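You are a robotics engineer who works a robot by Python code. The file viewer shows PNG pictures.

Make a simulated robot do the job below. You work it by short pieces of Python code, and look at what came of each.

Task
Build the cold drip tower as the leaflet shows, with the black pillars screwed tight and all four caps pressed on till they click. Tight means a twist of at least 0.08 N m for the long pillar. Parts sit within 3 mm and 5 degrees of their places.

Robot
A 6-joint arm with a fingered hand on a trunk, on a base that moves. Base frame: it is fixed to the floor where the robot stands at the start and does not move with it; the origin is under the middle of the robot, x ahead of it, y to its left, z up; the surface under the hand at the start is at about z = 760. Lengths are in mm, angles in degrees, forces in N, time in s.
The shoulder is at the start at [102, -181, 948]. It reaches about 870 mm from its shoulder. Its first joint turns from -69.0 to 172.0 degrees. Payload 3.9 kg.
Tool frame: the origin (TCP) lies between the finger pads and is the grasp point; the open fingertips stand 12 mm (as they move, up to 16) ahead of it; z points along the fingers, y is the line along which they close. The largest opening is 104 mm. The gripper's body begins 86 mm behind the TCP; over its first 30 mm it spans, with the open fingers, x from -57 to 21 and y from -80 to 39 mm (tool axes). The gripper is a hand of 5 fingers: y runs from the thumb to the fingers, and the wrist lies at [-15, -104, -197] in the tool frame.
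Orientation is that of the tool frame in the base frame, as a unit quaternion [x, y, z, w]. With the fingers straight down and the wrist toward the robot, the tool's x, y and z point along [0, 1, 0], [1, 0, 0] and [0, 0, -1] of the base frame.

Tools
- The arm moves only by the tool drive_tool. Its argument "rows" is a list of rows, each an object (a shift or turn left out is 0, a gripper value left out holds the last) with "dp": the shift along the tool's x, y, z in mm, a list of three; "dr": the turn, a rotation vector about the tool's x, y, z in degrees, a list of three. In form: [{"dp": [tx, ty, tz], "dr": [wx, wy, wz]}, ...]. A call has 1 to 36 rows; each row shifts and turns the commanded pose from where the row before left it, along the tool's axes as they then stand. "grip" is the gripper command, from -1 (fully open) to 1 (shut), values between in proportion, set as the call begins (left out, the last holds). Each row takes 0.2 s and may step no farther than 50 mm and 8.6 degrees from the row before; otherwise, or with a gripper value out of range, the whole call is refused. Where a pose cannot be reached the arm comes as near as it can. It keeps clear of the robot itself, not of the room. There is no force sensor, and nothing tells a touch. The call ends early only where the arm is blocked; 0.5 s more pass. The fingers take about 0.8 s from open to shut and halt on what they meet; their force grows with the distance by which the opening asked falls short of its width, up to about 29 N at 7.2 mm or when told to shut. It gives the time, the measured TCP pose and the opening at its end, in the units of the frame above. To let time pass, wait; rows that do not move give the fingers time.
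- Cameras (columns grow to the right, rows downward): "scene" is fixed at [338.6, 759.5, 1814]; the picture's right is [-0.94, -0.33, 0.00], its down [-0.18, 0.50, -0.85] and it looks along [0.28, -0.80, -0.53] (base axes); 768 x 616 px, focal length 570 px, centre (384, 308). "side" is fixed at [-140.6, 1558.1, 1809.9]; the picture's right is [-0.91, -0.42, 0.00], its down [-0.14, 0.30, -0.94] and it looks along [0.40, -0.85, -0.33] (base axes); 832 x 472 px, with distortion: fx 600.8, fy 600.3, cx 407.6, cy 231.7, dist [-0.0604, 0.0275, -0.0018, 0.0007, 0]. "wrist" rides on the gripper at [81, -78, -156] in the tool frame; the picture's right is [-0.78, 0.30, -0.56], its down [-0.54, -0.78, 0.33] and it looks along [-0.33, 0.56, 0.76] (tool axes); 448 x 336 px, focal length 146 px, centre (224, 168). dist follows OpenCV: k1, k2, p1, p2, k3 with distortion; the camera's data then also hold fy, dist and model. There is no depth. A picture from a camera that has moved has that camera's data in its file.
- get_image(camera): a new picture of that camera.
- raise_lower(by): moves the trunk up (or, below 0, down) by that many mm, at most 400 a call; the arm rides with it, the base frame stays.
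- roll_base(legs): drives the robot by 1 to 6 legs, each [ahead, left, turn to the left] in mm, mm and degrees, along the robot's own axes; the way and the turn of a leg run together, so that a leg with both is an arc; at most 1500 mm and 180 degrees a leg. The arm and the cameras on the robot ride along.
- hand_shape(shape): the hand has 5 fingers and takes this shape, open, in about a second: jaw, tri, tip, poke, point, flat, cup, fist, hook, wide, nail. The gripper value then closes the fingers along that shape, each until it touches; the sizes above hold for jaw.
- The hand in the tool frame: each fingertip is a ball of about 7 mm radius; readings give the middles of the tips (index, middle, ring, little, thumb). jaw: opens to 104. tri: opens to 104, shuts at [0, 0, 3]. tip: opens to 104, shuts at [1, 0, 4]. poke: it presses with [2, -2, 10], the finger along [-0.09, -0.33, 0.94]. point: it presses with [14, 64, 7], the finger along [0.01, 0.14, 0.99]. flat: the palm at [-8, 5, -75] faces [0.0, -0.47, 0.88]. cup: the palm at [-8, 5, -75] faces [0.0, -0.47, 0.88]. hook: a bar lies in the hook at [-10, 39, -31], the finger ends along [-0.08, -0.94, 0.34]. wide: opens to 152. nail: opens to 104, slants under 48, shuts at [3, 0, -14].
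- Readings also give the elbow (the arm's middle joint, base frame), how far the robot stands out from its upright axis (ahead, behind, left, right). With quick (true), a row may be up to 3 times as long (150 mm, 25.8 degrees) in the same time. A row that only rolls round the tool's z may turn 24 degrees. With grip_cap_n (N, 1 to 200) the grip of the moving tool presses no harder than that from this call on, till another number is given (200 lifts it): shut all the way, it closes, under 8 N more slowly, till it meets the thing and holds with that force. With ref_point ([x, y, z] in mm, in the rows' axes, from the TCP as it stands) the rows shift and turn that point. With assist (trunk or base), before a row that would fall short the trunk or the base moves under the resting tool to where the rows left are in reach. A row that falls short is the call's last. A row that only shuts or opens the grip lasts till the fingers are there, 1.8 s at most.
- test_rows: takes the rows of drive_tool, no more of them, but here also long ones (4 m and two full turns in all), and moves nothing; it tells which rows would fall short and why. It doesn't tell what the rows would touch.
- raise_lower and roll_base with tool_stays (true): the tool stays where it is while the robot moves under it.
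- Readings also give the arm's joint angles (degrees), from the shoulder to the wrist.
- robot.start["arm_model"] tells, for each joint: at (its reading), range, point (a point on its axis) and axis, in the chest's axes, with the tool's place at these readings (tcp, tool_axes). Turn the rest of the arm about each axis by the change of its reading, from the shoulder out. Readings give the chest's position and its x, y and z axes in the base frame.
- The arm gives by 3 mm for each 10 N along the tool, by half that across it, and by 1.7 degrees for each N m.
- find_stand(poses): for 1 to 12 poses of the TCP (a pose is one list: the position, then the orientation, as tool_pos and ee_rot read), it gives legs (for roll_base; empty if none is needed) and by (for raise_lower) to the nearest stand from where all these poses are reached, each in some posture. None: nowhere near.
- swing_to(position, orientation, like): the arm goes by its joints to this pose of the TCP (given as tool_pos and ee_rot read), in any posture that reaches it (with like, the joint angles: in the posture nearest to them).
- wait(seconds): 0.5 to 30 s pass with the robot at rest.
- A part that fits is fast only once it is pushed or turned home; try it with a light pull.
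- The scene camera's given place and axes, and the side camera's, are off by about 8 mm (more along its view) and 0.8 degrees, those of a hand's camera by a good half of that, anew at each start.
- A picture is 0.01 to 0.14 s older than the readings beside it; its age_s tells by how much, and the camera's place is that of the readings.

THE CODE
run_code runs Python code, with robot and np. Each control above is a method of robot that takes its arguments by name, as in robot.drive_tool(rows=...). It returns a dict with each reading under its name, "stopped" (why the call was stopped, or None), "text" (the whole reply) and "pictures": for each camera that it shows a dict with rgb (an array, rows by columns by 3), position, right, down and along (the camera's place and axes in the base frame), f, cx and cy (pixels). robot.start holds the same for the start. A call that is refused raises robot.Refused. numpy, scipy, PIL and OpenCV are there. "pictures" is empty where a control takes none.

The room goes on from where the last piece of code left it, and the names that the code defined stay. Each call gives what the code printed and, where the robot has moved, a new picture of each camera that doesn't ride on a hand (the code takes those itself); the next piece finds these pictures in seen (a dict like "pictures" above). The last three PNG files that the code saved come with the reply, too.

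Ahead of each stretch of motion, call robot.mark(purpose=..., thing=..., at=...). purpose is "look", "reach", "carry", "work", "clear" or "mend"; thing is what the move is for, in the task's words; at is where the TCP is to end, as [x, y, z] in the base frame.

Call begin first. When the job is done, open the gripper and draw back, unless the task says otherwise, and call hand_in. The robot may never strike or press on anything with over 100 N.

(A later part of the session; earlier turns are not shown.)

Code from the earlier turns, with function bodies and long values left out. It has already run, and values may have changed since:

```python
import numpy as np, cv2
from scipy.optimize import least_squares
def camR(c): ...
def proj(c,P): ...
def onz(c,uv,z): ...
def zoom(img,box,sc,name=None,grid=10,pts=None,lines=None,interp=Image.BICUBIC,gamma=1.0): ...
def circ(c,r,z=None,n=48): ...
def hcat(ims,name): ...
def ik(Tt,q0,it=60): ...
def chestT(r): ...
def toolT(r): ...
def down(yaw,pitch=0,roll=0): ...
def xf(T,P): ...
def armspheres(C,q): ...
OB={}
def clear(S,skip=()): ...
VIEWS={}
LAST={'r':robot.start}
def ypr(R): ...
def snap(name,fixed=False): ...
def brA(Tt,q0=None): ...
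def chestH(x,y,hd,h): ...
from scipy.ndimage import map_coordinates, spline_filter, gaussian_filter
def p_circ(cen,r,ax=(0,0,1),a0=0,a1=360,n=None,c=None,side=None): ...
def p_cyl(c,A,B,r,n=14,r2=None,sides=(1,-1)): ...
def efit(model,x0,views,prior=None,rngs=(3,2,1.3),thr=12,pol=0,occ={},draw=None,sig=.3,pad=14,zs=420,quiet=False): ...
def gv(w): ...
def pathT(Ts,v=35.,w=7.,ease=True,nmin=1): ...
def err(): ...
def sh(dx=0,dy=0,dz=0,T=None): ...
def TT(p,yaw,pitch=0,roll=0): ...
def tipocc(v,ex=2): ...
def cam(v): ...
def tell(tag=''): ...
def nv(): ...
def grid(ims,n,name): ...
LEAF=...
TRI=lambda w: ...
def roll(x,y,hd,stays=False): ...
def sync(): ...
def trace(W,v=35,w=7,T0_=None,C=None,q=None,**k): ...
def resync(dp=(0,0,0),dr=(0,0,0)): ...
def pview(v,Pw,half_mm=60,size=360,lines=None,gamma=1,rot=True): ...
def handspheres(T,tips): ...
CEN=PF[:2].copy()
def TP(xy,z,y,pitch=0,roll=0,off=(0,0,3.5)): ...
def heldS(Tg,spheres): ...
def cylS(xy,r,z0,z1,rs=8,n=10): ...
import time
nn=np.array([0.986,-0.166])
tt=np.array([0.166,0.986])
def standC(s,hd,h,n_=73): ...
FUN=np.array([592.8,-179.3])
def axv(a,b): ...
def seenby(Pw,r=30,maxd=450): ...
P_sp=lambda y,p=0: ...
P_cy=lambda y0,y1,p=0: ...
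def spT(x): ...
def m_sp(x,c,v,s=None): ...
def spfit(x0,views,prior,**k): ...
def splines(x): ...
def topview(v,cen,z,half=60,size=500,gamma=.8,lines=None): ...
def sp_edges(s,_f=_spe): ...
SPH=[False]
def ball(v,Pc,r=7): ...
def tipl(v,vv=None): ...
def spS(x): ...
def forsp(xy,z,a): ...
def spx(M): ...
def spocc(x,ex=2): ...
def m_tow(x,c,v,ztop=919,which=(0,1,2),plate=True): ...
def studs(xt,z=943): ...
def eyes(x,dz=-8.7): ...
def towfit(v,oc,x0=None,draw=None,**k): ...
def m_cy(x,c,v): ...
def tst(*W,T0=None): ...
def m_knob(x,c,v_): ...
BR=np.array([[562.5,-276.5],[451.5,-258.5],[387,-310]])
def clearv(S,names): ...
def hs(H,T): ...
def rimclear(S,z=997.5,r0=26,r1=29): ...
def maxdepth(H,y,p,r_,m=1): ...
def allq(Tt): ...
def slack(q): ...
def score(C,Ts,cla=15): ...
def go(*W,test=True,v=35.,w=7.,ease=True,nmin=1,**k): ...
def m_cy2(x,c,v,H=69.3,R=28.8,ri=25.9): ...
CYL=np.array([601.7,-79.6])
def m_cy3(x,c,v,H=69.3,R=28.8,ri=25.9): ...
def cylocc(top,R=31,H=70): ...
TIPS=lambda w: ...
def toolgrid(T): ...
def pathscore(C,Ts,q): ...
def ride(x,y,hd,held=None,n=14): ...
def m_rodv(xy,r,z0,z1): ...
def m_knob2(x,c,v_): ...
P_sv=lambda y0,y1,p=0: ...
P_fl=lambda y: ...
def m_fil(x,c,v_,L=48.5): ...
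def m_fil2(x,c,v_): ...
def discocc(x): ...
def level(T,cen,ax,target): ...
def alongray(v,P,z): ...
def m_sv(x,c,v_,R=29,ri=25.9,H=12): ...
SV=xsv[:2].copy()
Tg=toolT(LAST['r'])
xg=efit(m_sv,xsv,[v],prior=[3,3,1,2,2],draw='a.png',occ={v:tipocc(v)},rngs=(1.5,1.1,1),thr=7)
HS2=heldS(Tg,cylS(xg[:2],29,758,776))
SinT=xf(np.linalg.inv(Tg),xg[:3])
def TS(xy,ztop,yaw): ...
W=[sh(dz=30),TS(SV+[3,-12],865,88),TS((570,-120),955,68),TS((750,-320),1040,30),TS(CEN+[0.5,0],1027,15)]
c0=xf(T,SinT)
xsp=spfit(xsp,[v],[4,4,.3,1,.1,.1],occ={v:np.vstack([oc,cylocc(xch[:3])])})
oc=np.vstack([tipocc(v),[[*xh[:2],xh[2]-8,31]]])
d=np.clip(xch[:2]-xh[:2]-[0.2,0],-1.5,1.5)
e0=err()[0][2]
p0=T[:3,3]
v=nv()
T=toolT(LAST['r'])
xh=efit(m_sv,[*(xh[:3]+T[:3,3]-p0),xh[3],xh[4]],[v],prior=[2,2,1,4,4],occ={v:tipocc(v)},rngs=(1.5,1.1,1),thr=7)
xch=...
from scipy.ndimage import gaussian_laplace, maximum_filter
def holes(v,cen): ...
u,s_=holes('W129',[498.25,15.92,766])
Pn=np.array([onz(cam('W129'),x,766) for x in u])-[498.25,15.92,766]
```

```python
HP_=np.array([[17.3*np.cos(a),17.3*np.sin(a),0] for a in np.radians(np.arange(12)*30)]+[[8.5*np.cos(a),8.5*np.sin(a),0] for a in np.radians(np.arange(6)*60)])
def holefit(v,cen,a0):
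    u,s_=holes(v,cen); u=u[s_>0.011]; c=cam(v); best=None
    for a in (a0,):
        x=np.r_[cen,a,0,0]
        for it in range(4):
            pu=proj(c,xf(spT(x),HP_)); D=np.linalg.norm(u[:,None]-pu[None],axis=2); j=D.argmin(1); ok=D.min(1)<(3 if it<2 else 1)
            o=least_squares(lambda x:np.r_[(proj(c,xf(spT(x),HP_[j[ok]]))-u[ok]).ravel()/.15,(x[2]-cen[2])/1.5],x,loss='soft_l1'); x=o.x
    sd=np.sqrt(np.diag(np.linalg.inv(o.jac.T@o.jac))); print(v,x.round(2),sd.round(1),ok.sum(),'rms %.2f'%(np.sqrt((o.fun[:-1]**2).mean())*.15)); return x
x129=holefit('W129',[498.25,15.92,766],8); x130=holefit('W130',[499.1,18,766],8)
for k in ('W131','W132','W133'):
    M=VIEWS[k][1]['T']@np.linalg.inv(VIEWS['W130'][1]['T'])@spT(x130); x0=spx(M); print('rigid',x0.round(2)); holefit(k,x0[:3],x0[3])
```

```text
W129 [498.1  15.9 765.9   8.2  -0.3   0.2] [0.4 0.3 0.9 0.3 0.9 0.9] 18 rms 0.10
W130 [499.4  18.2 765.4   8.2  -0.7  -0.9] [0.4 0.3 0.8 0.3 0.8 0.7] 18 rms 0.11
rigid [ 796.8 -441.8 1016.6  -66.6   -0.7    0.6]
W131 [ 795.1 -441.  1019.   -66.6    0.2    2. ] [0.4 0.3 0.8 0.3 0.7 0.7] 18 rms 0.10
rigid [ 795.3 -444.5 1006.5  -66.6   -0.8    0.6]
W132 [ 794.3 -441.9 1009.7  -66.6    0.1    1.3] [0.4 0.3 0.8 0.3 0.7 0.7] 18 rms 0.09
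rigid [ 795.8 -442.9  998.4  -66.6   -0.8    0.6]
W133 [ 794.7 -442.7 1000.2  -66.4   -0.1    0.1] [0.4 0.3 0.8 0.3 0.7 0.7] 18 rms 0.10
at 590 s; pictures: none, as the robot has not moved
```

```python
OB['cylT']=(*CEN,29.5,1010)
STD=np.array([CEN+65.85*np.array([np.cos(a),np.sin(a)]) for a in np.radians([-12.3,107.7,227.7])])  # C, A, B
print(STD.round(1))
def yawset(C,Ci,xy,zs,yaws,pitch=0,roll_=0,m=8):
    o=[]
    for y in yaws:
        ok=True
        for z in zs:
            q=brA(Ci@TP(xy,z,y,pitch,roll_))
            if q is None or q[5]>0 or slack(q)<m or clear(armspheres(C,q))[0]<15: ok=False; break
        if ok: o.append(y)
    return o
def fmt(l,st=15):
    if not l: return '-'
    s=[];a=l[0];b=a
    for x in l[1:]+[None]:
        if x is not None and x==b+st: b=x; continue
        s.append('%d..%d'%(a,b)); a=b=x
    return ','.join(s)
YW=list(range(-75,106,15)); t0=time.time(); R2={}
for n_ in (73,0):
  for s in (-325,-250,-175,-100,-25):
    for hd in (10,20,30,40):
        C=standC(s,hd,370,n_); Ci=np.linalg.inv(C)
        pl=[yawset(C,Ci,p,(1032,1062),YW) for p in STD]
        if not any(pl): continue
        pk=[yawset(C,Ci,p,(870,900),YW) for p in BR]; R2[n_,s,hd]=(pk,pl)
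        print(n_,s,hd,'pick',[fmt(x) for x in pk],'place',[fmt(x) for x in pl])
print(time.time()-t0)
```

```text
[[ 859.9 -456.1]
 [ 775.5 -379.3]
 [ 751.2 -490.8]]
73 -325 10 pick ['-', '-', '-'] place ['-', '-', '15..30']
73 -325 20 pick ['-', '-', '-'] place ['-', '15..45', '-60..60']
73 -325 30 pick ['60..105', '-', '90..105'] place ['-', '-45..60', '-75..75']
73 -325 40 pick ['15..105', '60..105', '105..105'] place ['-15..15', '-60..75', '-60..75']
73 -250 10 pick ['-', '-', '-'] place ['-', '30..30', '-30..30']
73 -250 20 pick ['60..105', '-', '75..105'] place ['-', '-30..45', '-75..60']
73 -250 30 pick ['30..105', '60..105', '105..105'] place ['-', '-60..60', '-75..60']
73 -250 40 pick ['-15..105', '30..105', '-'] place ['-30..15', '-75..75', '-60..-30']
73 -175 10 pick ['75..105', '-', '60..90'] place ['-', '0..30', '-60..30']
73 -175 20 pick ['30..105', '45..105', '90..105'] place ['-', '-60..45', '-75..45']
73 -175 30 pick ['-15..105', '60..105', '-'] place ['-15..-15', '-75..60', '-75..60']
73 -175 40 pick ['-45..105', '60..60', '-'] place ['-45..15', '-60..0,60..75', '-75..-60,75..75']
73 -100 10 pick ['15..90', '30..90', '60..105'] place ['-', '-45..30', '-60..30']
73 -100 20 pick ['-15..105', '15..105', '105..105'] place ['-', '-75..45', '-75..30']
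73 -100 30 pick ['-60..105', '-15..-15,45..45,105..105', '-'] place ['-', '-75..60', '-75..-30,45..45']
73 -100 40 pick ['-45..0', '-45..-45', '-'] place ['-45..0', '-60..-45', '-']
73 -25 10 pick ['-15..90', '0..105', '-30..-30,30..30,90..105'] place ['-', '-60..30', '-60..15']
73 -25 20 pick ['-75..105', '-30..45,105..105', '-75..-60'] place ['-', '-75..45', '-75..15']
73 -25 30 pick ['-60..0,105..105', '-60..-45', '-'] place ['-', '-75..45', '-75..-60']
73 -25 40 pick ['-60..-45', '-', '-'] place ['-45..-15', '-75..-75', '-']
0 -325 30 pick ['30..105', '75..105', '60..105'] place ['-', '-', '-30..30']
0 -325 40 pick ['-15..105', '30..105', '30..105'] place ['-', '-15..30', '-45..45']
0 -250 30 pick ['0..105', '30..105', '30..105'] place ['-', '-15..15', '-45..30']
0 -250 40 pick ['-60..105', '0..105', '0..15,45..75,105..105'] place ['-', '-45..30', '-60..30']
0 -175 20 pick ['15..105', '30..105', '15..105'] place ['-', '-', '-15..-15']
0 -175 30 pick ['-75..105', '0..105', '-15..105'] place ['-', '-30..15', '-45..15']
0 -175 40 pick ['-60..105', '-45..60,105..105', '-45..-30,15..15'] place ['-', '-60..30', '-60..-15,30..30']
0 -100 30 pick ['-75..105', '-60..105', '-60..0'] place ['-', '-45..15', '-45..0']
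0 -100 40 pick ['-60..0,90..105', '-45..0', '-60..-60'] place ['-', '-60..30', '-60..-45']
0 -25 30 pick ['-75..105', '-60..-15', '-60..-45'] place ['-', '-45..15', '-30..-15']
0 -25 40 pick ['-75..-45', '-60..-45', '-'] place ['-', '-60..-30', '-60..-60']
65.73422503471375
at 590 s; pictures: none, as the robot has not moved
```

```python
SPH[0]=False
x2=spfit([400.2,-480,779,-10,0,0],['W118','W110S'],[5,5,1,5,.1,.1],draw='c.png',rngs=(4,2.5,1.3),occ={'W118':tipocc('W118')})
CAP={'k1':(600,-415),'k2':(545,-322),'k3':(378,-368),'red':(410,-392)}
def pxof(v,uv,sc): return np.array(uv)/sc
for n,uv in (('k1',(371,372)),('k2',(256,400)),('k3',(235,594)),('red',(293,552))):
    print(n,onz(cam('W118'),np.array(uv)/2.5,790).round(1)); 
ims=[]
for n,uv in (('k1',(371,372)),('k2',(256,400)),('k3',(235,594)),('red',(293,552))):
    p=onz(cam('W118'),np.array(uv)/2.5,788); CAP[n]=p[:2]
    c_=[x for x in seenby([*p[:2],785],10,420) if not x[4]]; c_.sort(key=lambda x:x[1]); print(n,c_[:8])
    ims+=[pview(k,[*p[:2],783],24,260,gamma=.55) for k in [x[0] for x in c_[:4]]+['W133S','W133D']]
grid(ims,6,'a.png')
```

```text
[401.29, -480.81, 778.25, -9.55, -0.05, 0.03] sd [0.13, 0.23, 0.31, 0.13, 0.15, 0.14] {'W118': (142, 0.17), 'W110S': (143, 0.18)}
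k1 [ 582.6 -405.7  790. ]
k2 [ 525.9 -322.9  790. ]
k3 [ 369.2 -351.8  790. ]
red [ 400.5 -380.9  790. ]
k1 [('W103', 191, 49, -144, ''), ('W104', 191, 50, -144, ''), ('W105', 192, 50, -144, ''), ('W106', 193, 50, -144, ''), ('W107', 199, 52, -144, ''), ('W121', 232, 55, 99, ''), ('W102', 238, 58, -146, ''), ('W120', 251, 59, 98, '')]
k2 [('W121', 200, 73, 51, ''), ('W104', 216, 43, -105, ''), ('W103', 217, 42, -105, ''), ('W105', 218, 43, -105, ''), ('W106', 218, 43, -105, ''), ('W120', 223, 75, 50, ''), ('W107', 224, 44, -105, ''), ('W122', 224, 75, 51, '')]
k3 [('W48', 316, 88, -176, ''), ('W33', 326, 75, 67, ''), ('W119', 371, 55, 20, ''), ('W118', 400, 84, -67, '')]
red [('W122', 290, 48, 32, ''), ('W48', 320, 81, 142, ''), ('W33', 333, 71, 90, ''), ('W119', 363, 57, 31, ''), ('W118', 399, 87, -168, '')]
at 590 s; pictures: c.png, a.png
```

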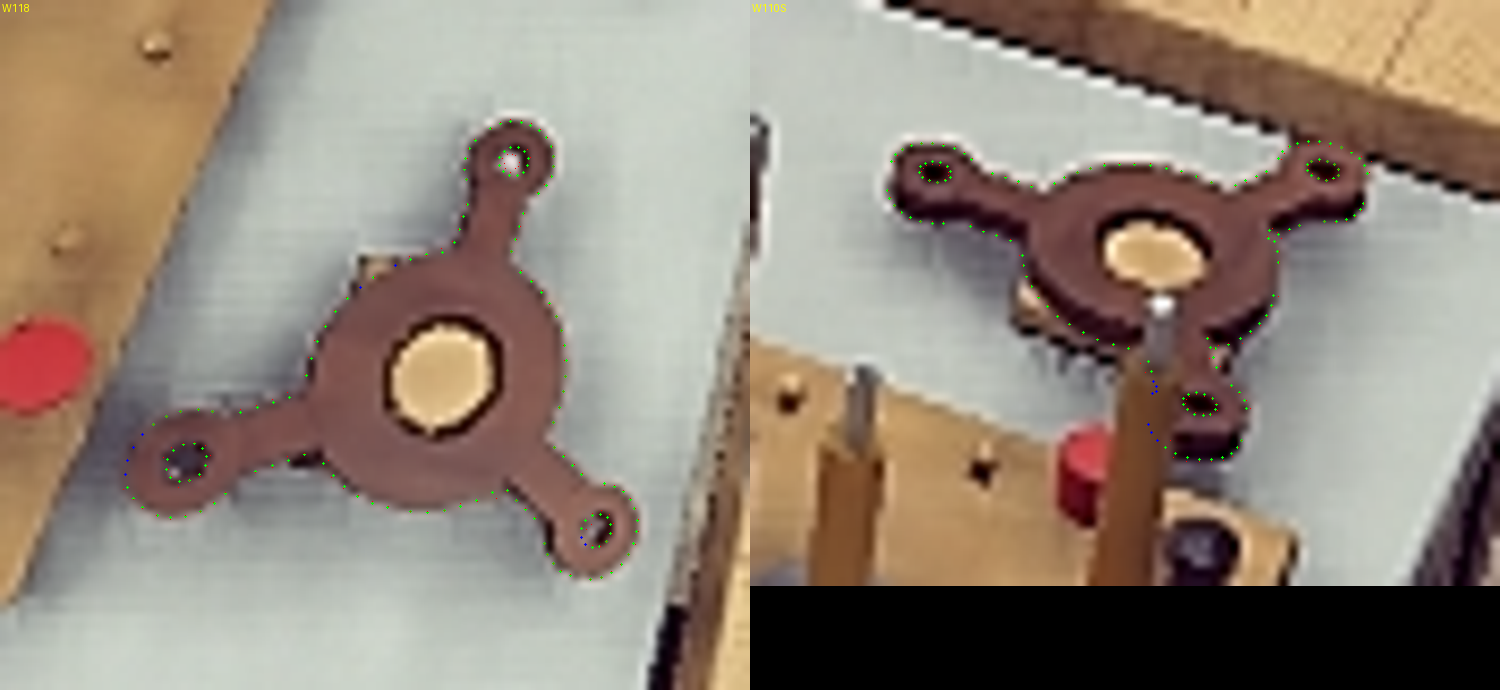

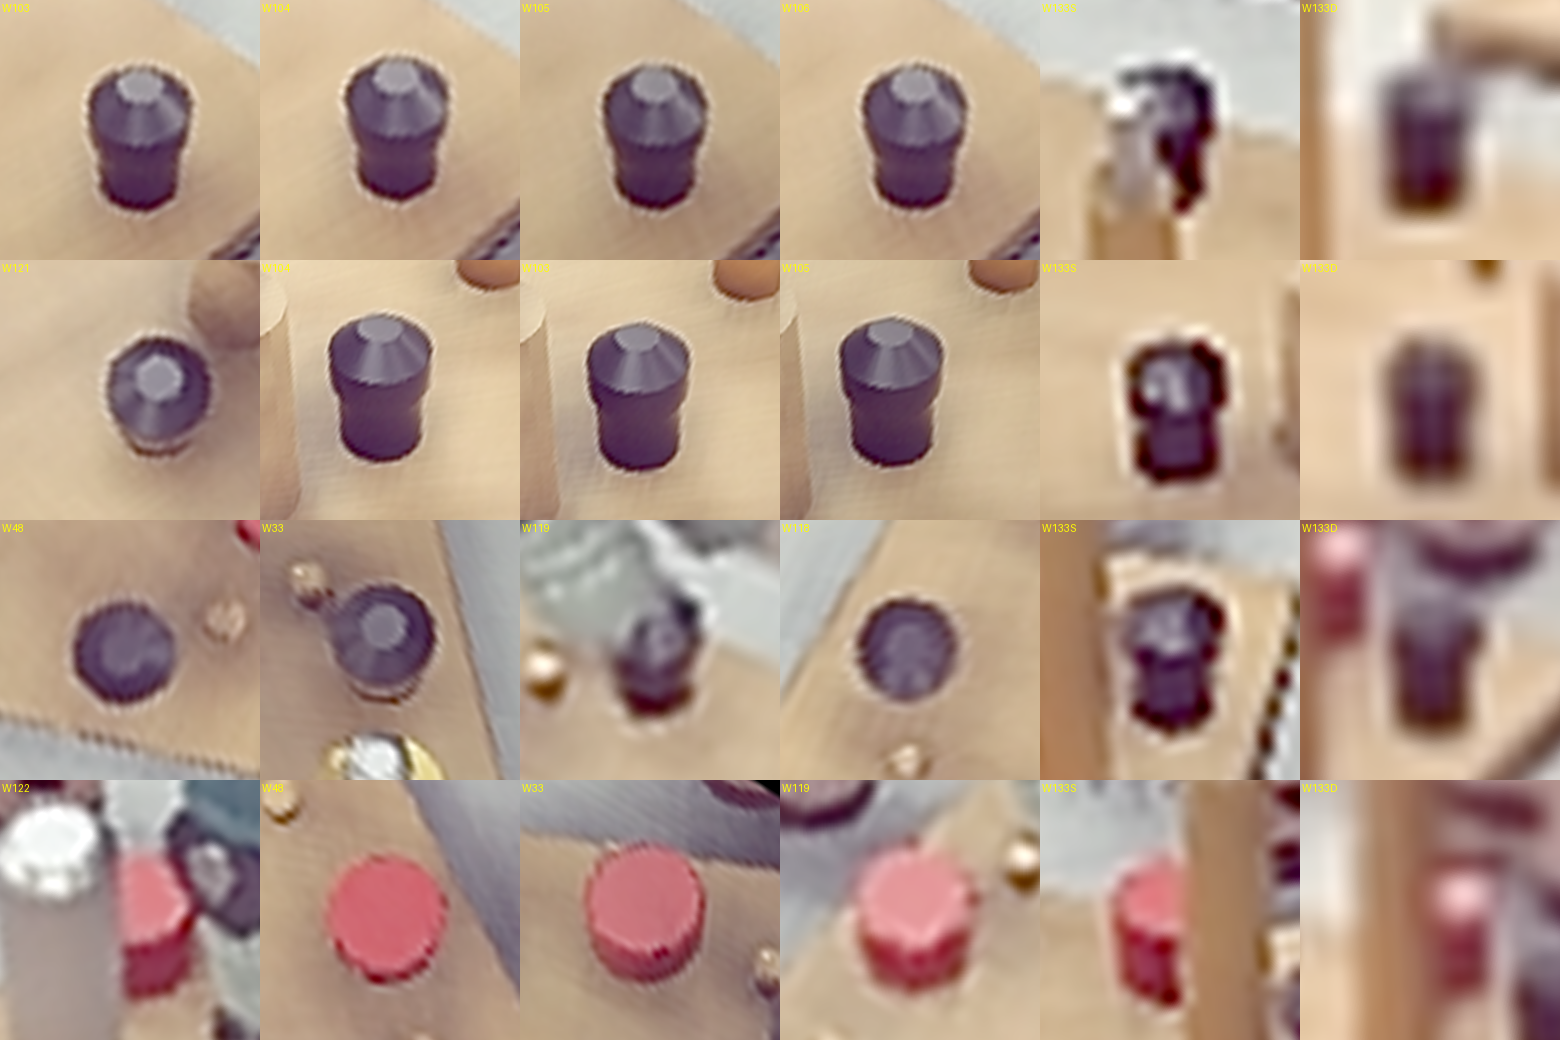

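```python
SP2=x2[:2].copy(); t0=time.time(); YW=list(range(-45,106,15))
for n_ in (60,30):
  for s in (-325,-275,-225):
    for hd in (30,35,40):
        C=standC(s,hd,370,n_); Ci=np.linalg.inv(C); line='%d %d %d'%(n_,s,hd)
        for pt in (0,15):
            pl=[yawset(C,Ci,p,(1032,1062),YW,pt) for p in STD]; pk=[yawset(C,Ci,p,(870,900),YW,pt) for p in BR]
            line+=' | p%d pick %s place %s'%(pt,' '.join(fmt(x) for x in pk),' '.join(fmt(x) for x in pl))
        print(line)
print(time.time()-t0)
```

```text
60 -325 30 | p0 pick 60..105 105..105 90..105 place - -45..45 -45..60 | p15 pick 45..105 75..105 60..105 place -15..15 -45..60 -45..60
60 -325 35 | p0 pick 30..105 75..105 75..105 place - -45..60 -45..75 | p15 pick 30..105 60..105 75..105 place -15..30 -45..60 -45..60
60 -325 40 | p0 pick 15..105 60..105 90..105 place - -45..75 -45..75 | p15 pick 30..105 60..105 90..105 place -30..30 -45..75 -45..0,60..75
60 -275 30 | p0 pick 30..105 60..105 90..105 place - -45..60 -45..60 | p15 pick 30..105 60..105 75..105 place -15..15 -45..60 -45..60
60 -275 35 | p0 pick 15..105 45..105 105..105 place - -45..60 -45..60 | p15 pick 15..105 45..105 90..105 place -30..30 -45..60 -45..15,45..60
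60 -275 40 | p0 pick -15..105 45..105 105..105 place -15..0 -45..75 -45..-15,60..75 | p15 pick 0..105 45..105 105..105 place -30..30 -45..75 -45..-15,75..75
60 -225 30 | p0 pick 15..105 45..105 105..105 place - -45..60 -45..60 | p15 pick 15..105 45..105 75..105 place -30..15 -45..60 -45..60
60 -225 35 | p0 pick -15..105 30..105 105..105 place - -45..60 -45..60 | p15 pick 0..105 30..105 - place -30..30 -45..60 -45..-15,60..60
60 -225 40 | p0 pick -45..105 15..105 - place -30..15 -45..75 -45..-30,75..75 | p15 pick -15..105 30..60,90..105 30..30 place -45..30 -45..15,60..75 -45..-45
30 -325 30 | p0 pick 45..105 90..105 75..105 place - -15..30 -45..45 | p15 pick 45..105 60..105 60..105 place - -30..45 -45..45
30 -325 35 | p0 pick 30..105 60..105 60..105 place - -30..45 -45..45 | p15 pick 30..105 60..105 45..105 place - -45..60 -45..60
30 -325 40 | p0 pick 0..105 45..105 45..105 place - -45..45 -45..60 | p15 pick 15..105 45..105 45..105 place -15..15 -45..60 -45..60
30 -275 30 | p0 pick 15..105 60..105 45..105 place - -30..45 -45..45 | p15 pick 30..105 45..105 45..105 place - -45..45 -45..45
30 -275 35 | p0 pick 0..105 45..105 75..105 place - -45..45 -45..45 | p15 pick 15..105 45..105 60..105 place 0..0 -45..60 -45..60
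30 -275 40 | p0 pick -30..105 30..105 90..105 place - -45..60 -45..60 | p15 pick 0..105 30..105 30..60,105..105 place -15..15 -45..60 -45..-15,60..60
30 -225 30 | p0 pick 0..105 30..105 75..105 place - -45..45 -45..45 | p15 pick 15..105 30..105 30..105 place - -45..45 -45..45
30 -225 35 | p0 pick -30..105 15..105 90..105 place - -45..45 -45..45 | p15 pick -15..105 30..105 15..45,105..105 place -15..0 -45..60 -45..0,45..45
30 -225 40 | p0 pick -45..105 0..105 - place - -45..60 -45..-15,45..45 | p15 pick -30..105 15..60,90..105 15..30 place -30..15 -45..60 -45..-30
27.311803817749023
at 590 s; pictures: none, as the robot has not moved
```

```python
def fclear(S,O,names,leaf=True,table=True):
    dr=np.maximum(np.hypot(S[:,None,0]-O[:,0],S[:,None,1]-O[:,1])-O[:,2],0); dz=np.maximum(S[:,None,2]-O[:,3],0)
    d=(np.hypot(dr,dz)-S[:,3:4]).min(0); i=d.argmin(); b=(d[i],names[i])
    if leaf:
        m=S[:,:2]@nn+S[:,3]>690
        if m.any(): b=min(b,((np.sqrt(((S[m,None,:3]-LEAF[None])**2).sum(-1)).min(1)-S[m,3]).min(),'leaflet'))
    return b
def plan(pre,post,nv_=2,C=None,q0=None,tips=None,held=None,skip=(),it=260,want=12,clh=18,seed=0,init=None,quiet=False):
    """pre/post: fixed poses at the start and the end; finds via poses between them"""
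    r=LAST['r']; C=chestT(r) if C is None else C; Ci=np.linalg.inv(C); H=handspheres(np.eye(4),r['fingertips'] if tips is None else tips)
    if held is not None: H=np.vstack([H,held])
    names=[k for k in OB if k not in skip]; O=np.array([OB[k] for k in names],float)
    if q0 is None: q0=brA(Ci@pre[0])
    A,B=pre[-1],post[0]; ya,yb=ypr(A[:3,:3]),ypr(B[:3,:3]); ts=np.arange(1,nv_+1)/(nv_+1)
    ca=fclear(hs(H,A),O,names)[0]; cb=fclear(hs(H,B),O,names)[0]
    def mk(x): return [TT(x[4*i:4*i+3],x[4*i+3],*(ya[1:]+(yb[1:]-ya[1:])*t)) for i,t in enumerate(ts)]
    def cost(x,full=False):
        W=mk(x); Ts=pathT([A]+W+[B],40,8,False); q=qA; pen=0; ws=1e9; wc=(1e9,''); n=len(Ts)
        L=sum(max(np.linalg.norm(a[:3,3]-b[:3,3])/40,abs(ypr(a[:3,:3])[0]-ypr(b[:3,:3])[0])/8)+np.linalg.norm(a[:3,3]-b[:3,3])/80 for a,b in zip([A]+W,W+[B]))
        for i,T in enumerate(Ts):
            q2,ok=ik(Ci@T,q,12)
            if not ok: pen+=60+20*(n-i); ws=-99; break
            q=q2; s_=slack(q); ws=min(ws,s_); pen+=max(want-s_,0)**2*.05
            c=fclear(hs(H,T),O,names); wc=min(wc,c); lim=min(clh,ca+6*(i+1),cb+6*(n-1-i)); pen+=max(lim-c[0],0)**2*.1
            if i%2==0: pen+=max(20-fclear(armspheres(C,q),O,names,False)[0],0)**2*.1
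        return (L+pen,ws,wc,n) if full else L+pen
    qA=q0
    for T in pathT(list(pre),20,4,False) if len(pre)>1 else []: qA,_=ik(Ci@T,qA,25)
    rg=np.random.default_rng(seed); x=np.concatenate([np.r_[A[:3,3]+(B[:3,3]-A[:3,3])*t,ya[0]+(yb[0]-ya[0])*t] for t in ts]) if init is None else np.array(init,float).ravel()
    f=cost(x); sc=np.tile([50,50,45,14.],nv_)
    for i in range(it):
        g=(1-i/it)**1.5+.06; y=x+rg.normal(size=len(x))*sc*g*(rg.random(len(x))<.5); fy=cost(y)
        if fy<f: x,f=y,fy
    if not quiet: print('plan',x.reshape(-1,4).round().astype(int).tolist(),[np.round(k,1) if not isinstance(k,tuple) else (round(float(k[0]),1),k[1]) for k in cost(x,True)])
    return list(pre)+mk(x)+list(post)
def rodS(pitch,roll_=0,up=34,dn=102,r=7.5):
    R=down(0,pitch,roll_); return np.array([[*(R.T@[0,0,z]+[0,0,3.5]),r] for z in np.arange(-dn+5,up-8,9.)])
BR=np.array([[562.0,-276.0],[451.0,-258.0],[386.8,-309.5]])
for i,p in enumerate(BR): OB['br%d'%(i+1)]=(*p,7.5,880); OB['br%ds'%(i+1)]=(*p,4,904.5)
OB['needle']=(496.6,-328,5.5,916); OB['nhold']=(497,-329,10,814)
for k,p in CAP.items(): OB[k]=(*p,10.5,797)
CX=standC(-300,35,370,60); t0=time.time()
for i,j,y0,y1,pt in ((0,0,35,10,15),(1,1,65,35,15),(2,2,85,30,15),(1,1,65,35,0),(2,2,90,30,0)):
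    sk=['br%d%s'%(k+1,e) for k in range(i+1) for e in ('','s')]
    print(i,j,pt,end=' '); W=plan([TP(BR[i],870,y0,pt),TP(BR[i],890,y0,pt)],[TP(STD[j],1062,y1,pt),TP(STD[j],1032,y1,pt)],C=CX,tips=TRI(8),held=rodS(pt),skip=sk,it=150)
print(time.time()-t0)
```

```text
0 0 15 plan [[711, -343, 965, 52], [762, -339, 986, 42]] [np.float64(15.2), np.float64(26.8), (14.5, 'pCs'), np.int64(11)]
1 1 15 plan [[559, -299, 951, 55], [667, -340, 1008, 45]] [np.float64(14.5), np.float64(18.7), (14.5, 'pAs'), np.int64(10)]
2 2 15 plan [[608, -371, 967, 54], [632, -350, 960, 62]] [np.float64(18.7), np.float64(10.6), (14.5, 'pBs'), np.int64(14)]
1 1 0 plan [[559, -298, 951, 55], [667, -339, 1008, 45]] [np.float64(14.5), np.float64(18.6), (14.5, 'pAs'), np.int64(10)]
2 2 0 plan [[521, -371, 968, 79], [613, -410, 1014, 62]] [np.float64(16.6), np.float64(11.8), (14.5, 'pBs'), np.int64(12)]
35.563581228256226
at 590 s; pictures: none, as the robot has not moved
```

```python
for k,p in zip('CAB',STD): OB['arm'+k]=(*(CEN+(p-CEN)*45/65.85),10,928)
robot.mark(purpose='clear',thing='sieve',at=[796,-442,1045])
go(sh(dz=1.5),grip=gv(70),nmin=2,check=False,show=False); tell('open')
v=nv(); snap(v,True); xo=holefit(v,np.array([794.7,-442.7,1000.2]),-66.4); vsv=v
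robot.mark(purpose='reach',thing='brass pillar',at=[562,-276,873])
Tm=TP((715,-335),1035,24,6)
b=LAST['r']['robot x, y, heading']; p=60*nn-300*tt
print([ (lambda q: None if q is None else int(slack(q)))(brA(np.linalg.inv(chestH(b[0]+(p[0]-b[0])*t,b[1]+(p[1]-b[1])*t,b[2]+(35-b[2])*t,370))@Tm)) for t in (0,.25,.5,.75,1)])
go(sh(dz=22),sh(-8,8,36),Tm,skip=('cylT',),v=35)
v=nv(); snap(v,True)
hcat([pview(k,[795,-442,995],55,390,gamma=.8) for k in (vsv,v,v+'S',v+'D')],'a.png')
```

```text
open t 591.7 [795.0, -441.7, 1009.6] yaw 15.1 err [-0.3, 0.1, -0.0] 0.11 open 69.4 [[9.1, 42.2, 3.9], [-7.7, 42.0, 4.4], [-0.6, -43.9, 3.0]]
W134 [ 793.8 -442.2  999.4  -66.6    0.2   -0.4] [0.4 0.3 0.7 0.3 0.7 0.7] 18 rms 0.12
[None, None, 20, 37, 32]
would fall short: row 4, 5, 6 (row 4: the arm can't take that pose from this posture; short by 30.0 mm and 3.0 degrees; the last pose is in reach with the trunk moved by -400.0 mm; with assist the robot looks for a place from which the rows are in reach)
fingertips at the last pose, as now bent (base frame): [[750.0, -310.0, 1039.0], [757.0, -325.0, 1039.0], [714.0, -363.0, 1094.0], [717.0, -375.0, 1100.0], [675.0, -353.0, 1031.0]]
Traceback (most recent call last):
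  File "code182", line 9, in <module>
    go(sh(dz=22),sh(-8,8,36),Tm,skip=('cylT',),v=35)
    ~~^^^^^^^^^^^^^^^^^^^^^^^^^^^^^^^^^^^^^^^^^^^^^^
  File "code149", line 6, in go
    print(r['text']); raise RuntimeError('would fall short')
                      ^^^^^^^^^^^^^^^^^^^^^^^^^^^^^^^^^^^^^^
RuntimeError: would fall short
at 592 s; pictures: scene, side
```

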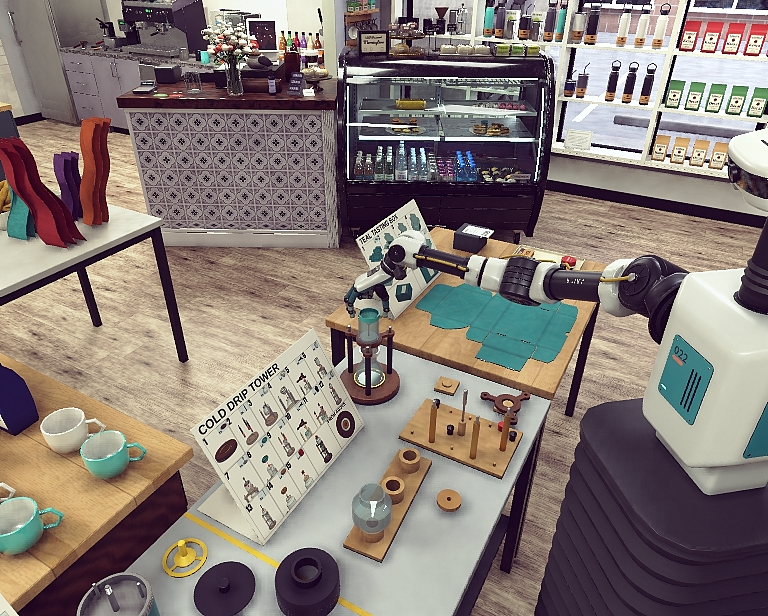

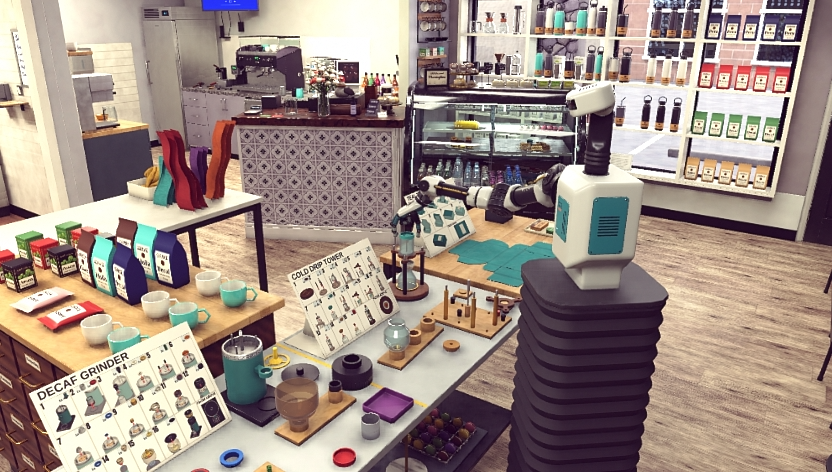

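```python
def stayslack(Tm,x,y,hd):
    b=LAST['r']['robot x, y, heading']
    return [(lambda q: -99 if q is None else int(slack(q)))(brA(np.linalg.inv(chestH(b[0]+(x-b[0])*t,b[1]+(y-b[1])*t,b[2]+(hd-b[2])*t,370))@Tm)) for t in (0,.25,.5,.75,1)]
for xy in ((780,-420),(770,-380),(760,-350),(750,-320)): print(xy,stayslack(TP(xy,1040,22,0),p[0],p[1],35))
Tm=TP((765,-370),1040,22,0)
assert min(stayslack(Tm,p[0],p[1],35))>8
go(sh(dz=22),sh(-4,8,34),Tm,skip=('cylT',),v=35)
v=nv(); snap(v,True)
hcat([pview(k,[795,-442,995],55,390,gamma=.8) for k in (vsv,v,v+'S',v+'D')],'a.png')
roll(p[0],p[1],35,stays=True)
```

```text
(780, -420) [13, 17, 25, 33, 40]
(770, -380) [11, 18, 28, 38, 35]
(760, -350) [9, 20, 31, 38, 31]
(750, -320) [9, 22, 35, 36, 27]
sim: n 5 ik True margin 48 elbow 50 arm 174 cylT hand 73 pCs  qend [8.0, 70.0, 0.0, 77.0, 72.0, -56.0, -6.0]
t 594.0 pos [765.9, -371.4, 1044.0] ypr [22.3, 0.0, 0.0] err [0.9, -1.4, 0.5] [0.0, 0.0, 0.3] open 69.4
rolled t 600.2 [13.5, -301.5, 35.0] [765.4, -371.2, 1043.9] err [ 0.4 -1.2  0.4] [ 0.1  0.1 -0.1]
at 600 s; pictures: scene, side, a.png
```

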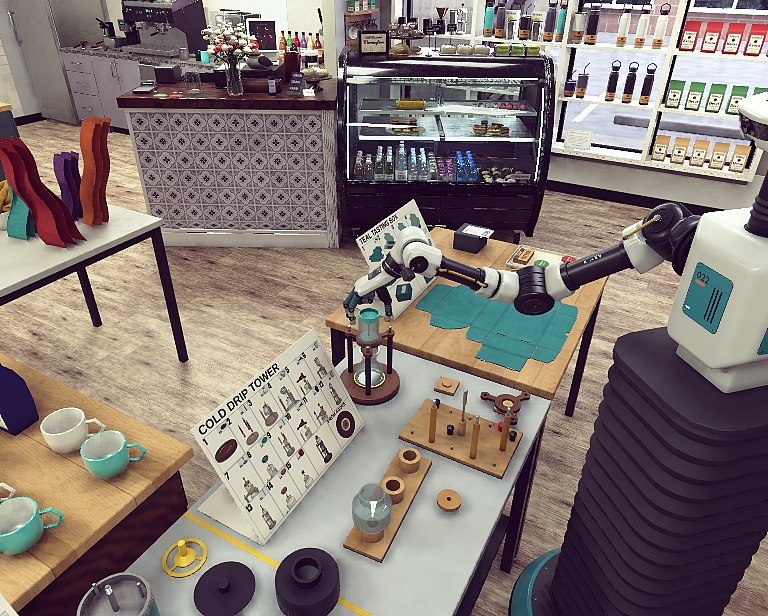

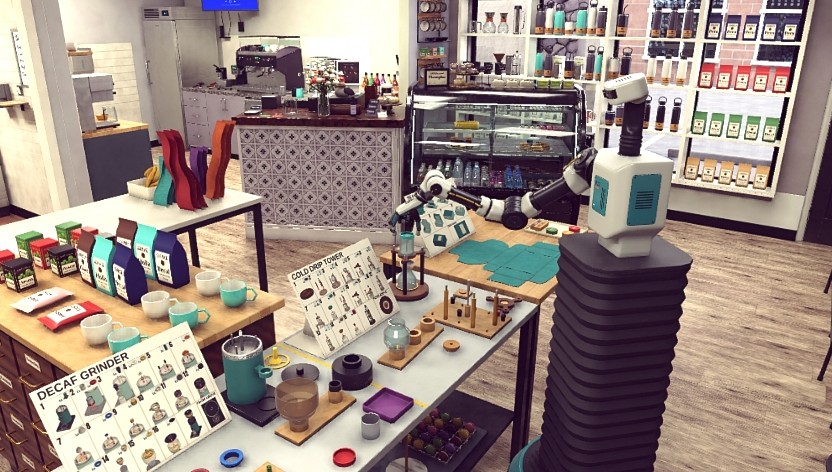

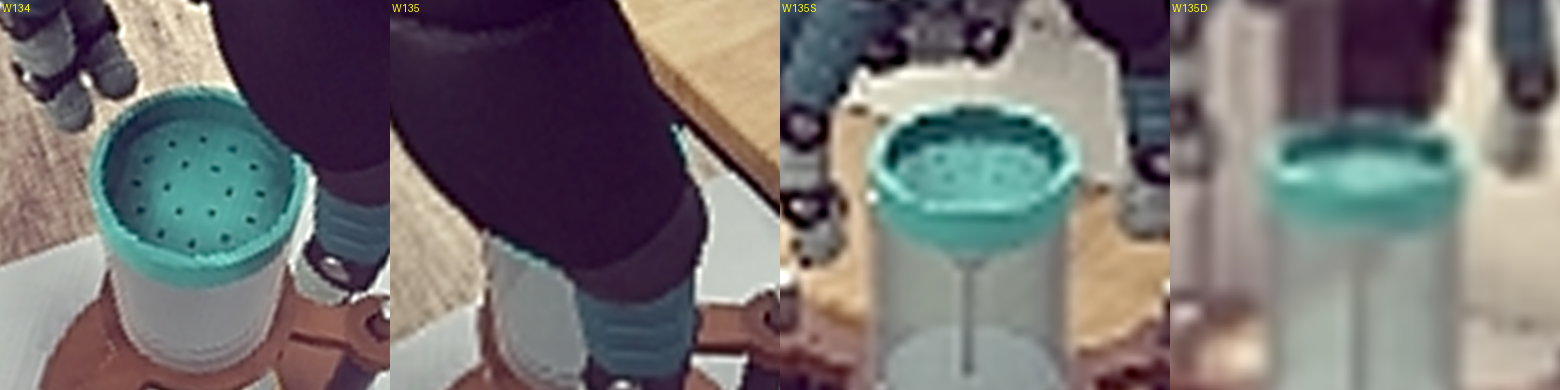

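```python
resync((0.5,-1,0.4))
W=[TP((640,-310),985,31,10),TP(BR[0],926,35,15)]
trace(W+[TP(BR[0],868,35,15)],tips=TRI(30),skip=('br1','br1s'))
go(*W,grip=gv(30),cap=12,tips=TRI(30),v=40)
v=nv(); snap(v,True); tell()
def m_brs(x,c,v_):
    """foot x,y, lean x,y; standing on the rack"""
    ax=axv(x[2],x[3]); f=np.array([x[0],x[1],768.]); return [p_cyl(c,f+ax*4,f+ax*108,7.5,24),p_circ(f,7.5,ax,c=c,side='near',a1=70,n=8),p_cyl(c,f+ax*116,f+ax*133,4,6)]
xb1=efit(m_brs,[*BR[0],0,0],[v],prior=[3,3,.7,.7],draw='a.png',occ={v:tipocc(v)},rngs=(2.5,1.6,1.2))
x_=efit(m_brs,[*BR[0],0,0],[v,v+'S'],prior=[3,3,1.5,1.5],draw='b.png',occ={v:tipocc(v)},rngs=(2.5,1.6,1.2))
```

```text
sim: n 11 ik True margin 31 elbow 79 arm 84 br3s hand 17 needle  qend [-5.0, 12.0, 0.0, 102.0, 10.0, -45.0, 4.0]
   [(31, 78, -75), (31, 94, -72), (27, 105, -67), (21, 111, -61), (14, 109, -52), (12, 102, -44)]
sim: n 8 ik True margin 32 elbow 79 arm 137 needle hand 16 br1s  qend [-4.0, 15.0, 0.0, 112.0, 10.0, -55.0, 7.0]
t 602.7 pos [560.1, -274.7, 929.6] ypr [35.1, 15.2, 0.2] err [-1.2, 1.8, 0.2] [0.3, 0.0, 0.1] open 28.3
 t 602.7 [560.1, -274.7, 929.6] yaw 35.1 err [-1.2, 1.8, 0.2] 0.14 open 28.3 [[8.1, 21.8, 4.1], [-9.1, 21.7, 4.2], [0.3, -23.0, 3.3]]
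[566.1, -276.82, -4.08, -0.11] sd [0.43, 0.26, 1.84, 0.22] {'W136': (61, 0.08)}
[562.61, -276.95, -0.2, 0.01] sd [0.35, 0.24, 0.26, 0.19] {'W136': (54, 0.07), 'W136S': (67, 0.1)}
at 603 s; pictures: scene, side, a.png, b.png
```

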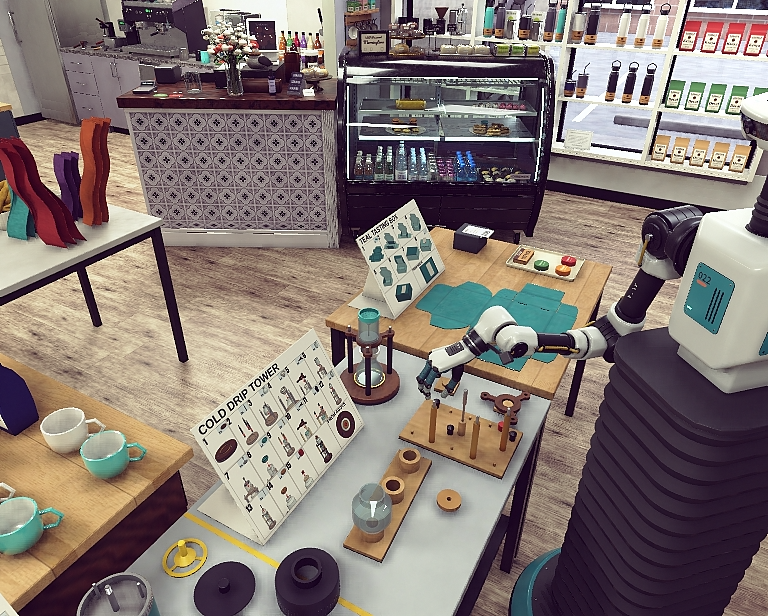

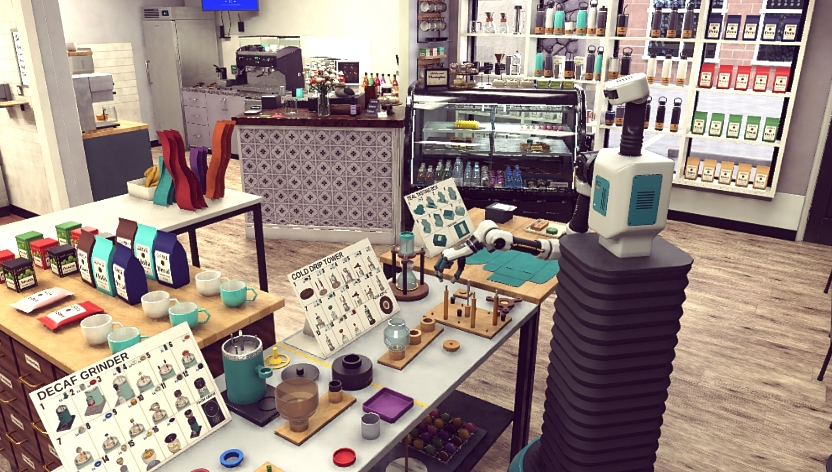

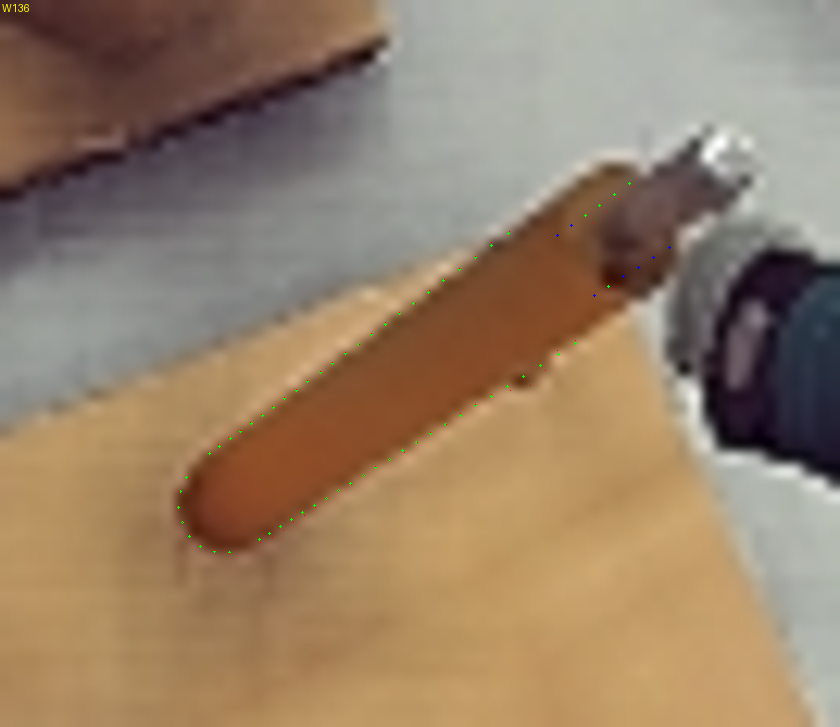

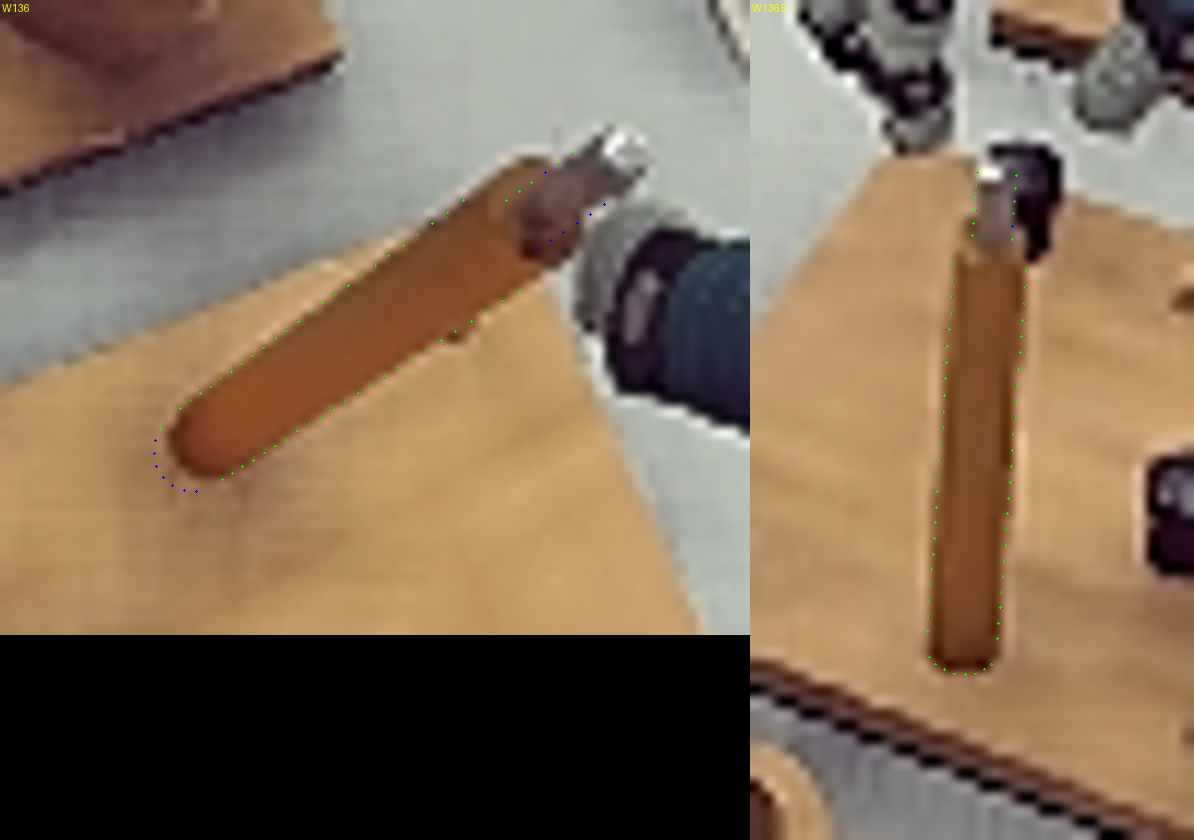

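```python
def m_brs2(x,c,v_):
    """x,y, dz foot, body top z, stud top z"""
    f=np.array([x[0],x[1],768.+x[2]]); t=np.array([x[0],x[1],x[3]]); s=np.array([x[0],x[1],x[4]])
    return [p_cyl(c,f+[0,0,4],t-[0,0,3],7.5,24),p_circ(f,7.5,c=c,side='near',a1=70,n=8),p_circ(t,7.5,c=c,side='far',a1=90,n=10),p_cyl(c,t+[0,0,12],s-[0,0,3],4,4),p_circ(s,3.4,c=c,side='far',a1=80,n=6)]
x_=efit(m_brs2,[564,-276.8,1,880,904],[v],prior=[3,3,1,1,1],draw='a.png',occ={v:tipocc(v,0)},rngs=(2.5,1.6,1.2))
x_=efit(m_brs2,[562.5,-276.8,1,880,904],[v,v+'S','W118','W95','W5','W33'],prior=[3,3,4,4,4],draw='b.png',occ={v:tipocc(v,0)},rngs=(2.5,1.6,1.2))
xk2=efit(lambda x,c,v_:[p_circ([x[0],x[1],772.5],24,n=30)],[460,-304],[v],occ={v:tipocc(v)}) if False else None
print(cam(v)['position'])
```

```text
[561.73, -276.87, 9.48, 880.66, 903.24] sd [1.18, 0.11, 2.78, 1.53, 1.36] {'W136': (69, 0.08)}
[562.6, -276.41, 1.36, 879.61, 902.01] sd [0.09, 0.08, 0.5, 0.39, 0.4] {'W136': (63, 0.3), 'W136S': (77, 0.2), 'W118': (76, 0.45), 'W95': (79, 0.3), 'W5': (67, 0.18), 'W33': (62, 0.17)}
[ 426.1 -277.2 1060. ]
at 603 s; pictures: a.png, b.png
```

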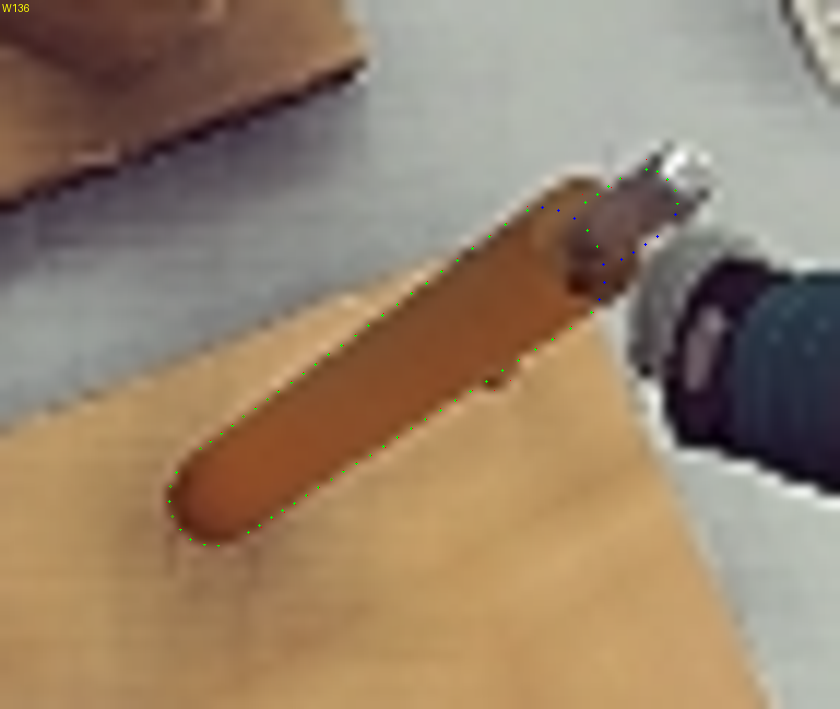

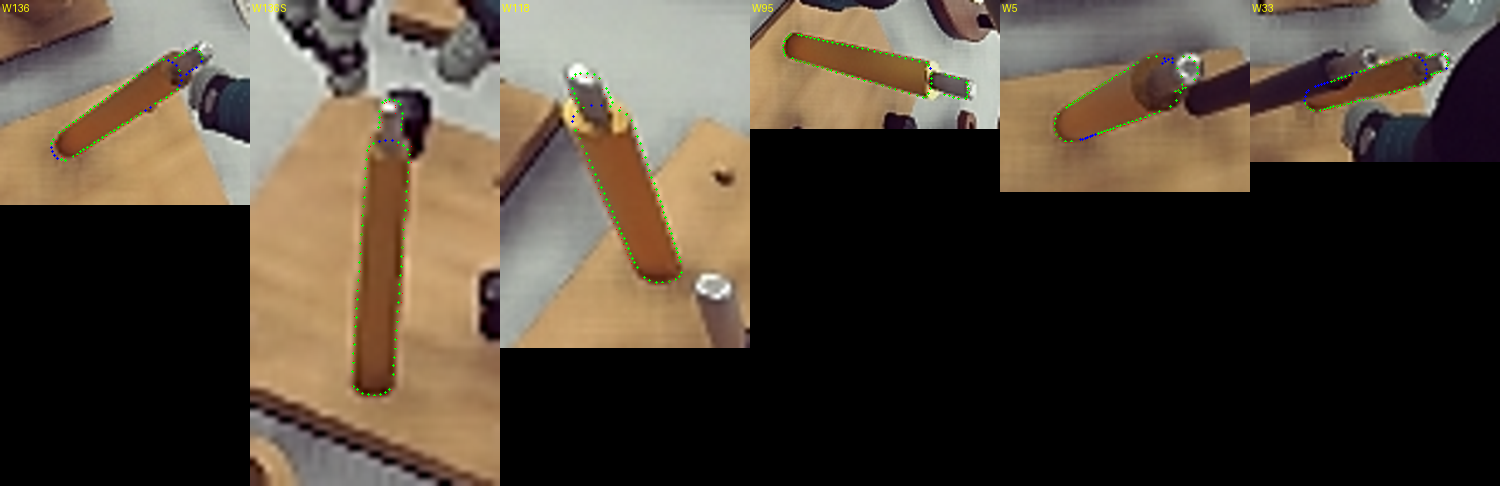

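```python
L=[circ([*p,880],7.5) for p in BR]+[circ([*p,903],4) for p in BR]+[circ([*p,768.5],7.5) for p in BR]+[circ([496.9,-328.3,915.6],5),circ([*CEN,779],87.7),circ([*FUN,806],24),circ([*FUN,806],15.5),circ([*CYL,803],24),circ([475.2,-108.2,774.1],27.9)]
im=zoom(cam(v),(0,0,448,336),3,grid=0,lines=[proj(cam(v),l) for l in L if ((l-cam(v)['position'])@camR(cam(v))[2]>20).all()]); im.save('a.png')
T=toolT(LAST['r']); hcat([pview(k,xf(T,[0,0,0]),45,520,tipl(k,v),gamma=.8) for k in (v,v+'S',v+'D')],'b.png')
```

```text
at 603 s; pictures: a.png, b.png
```

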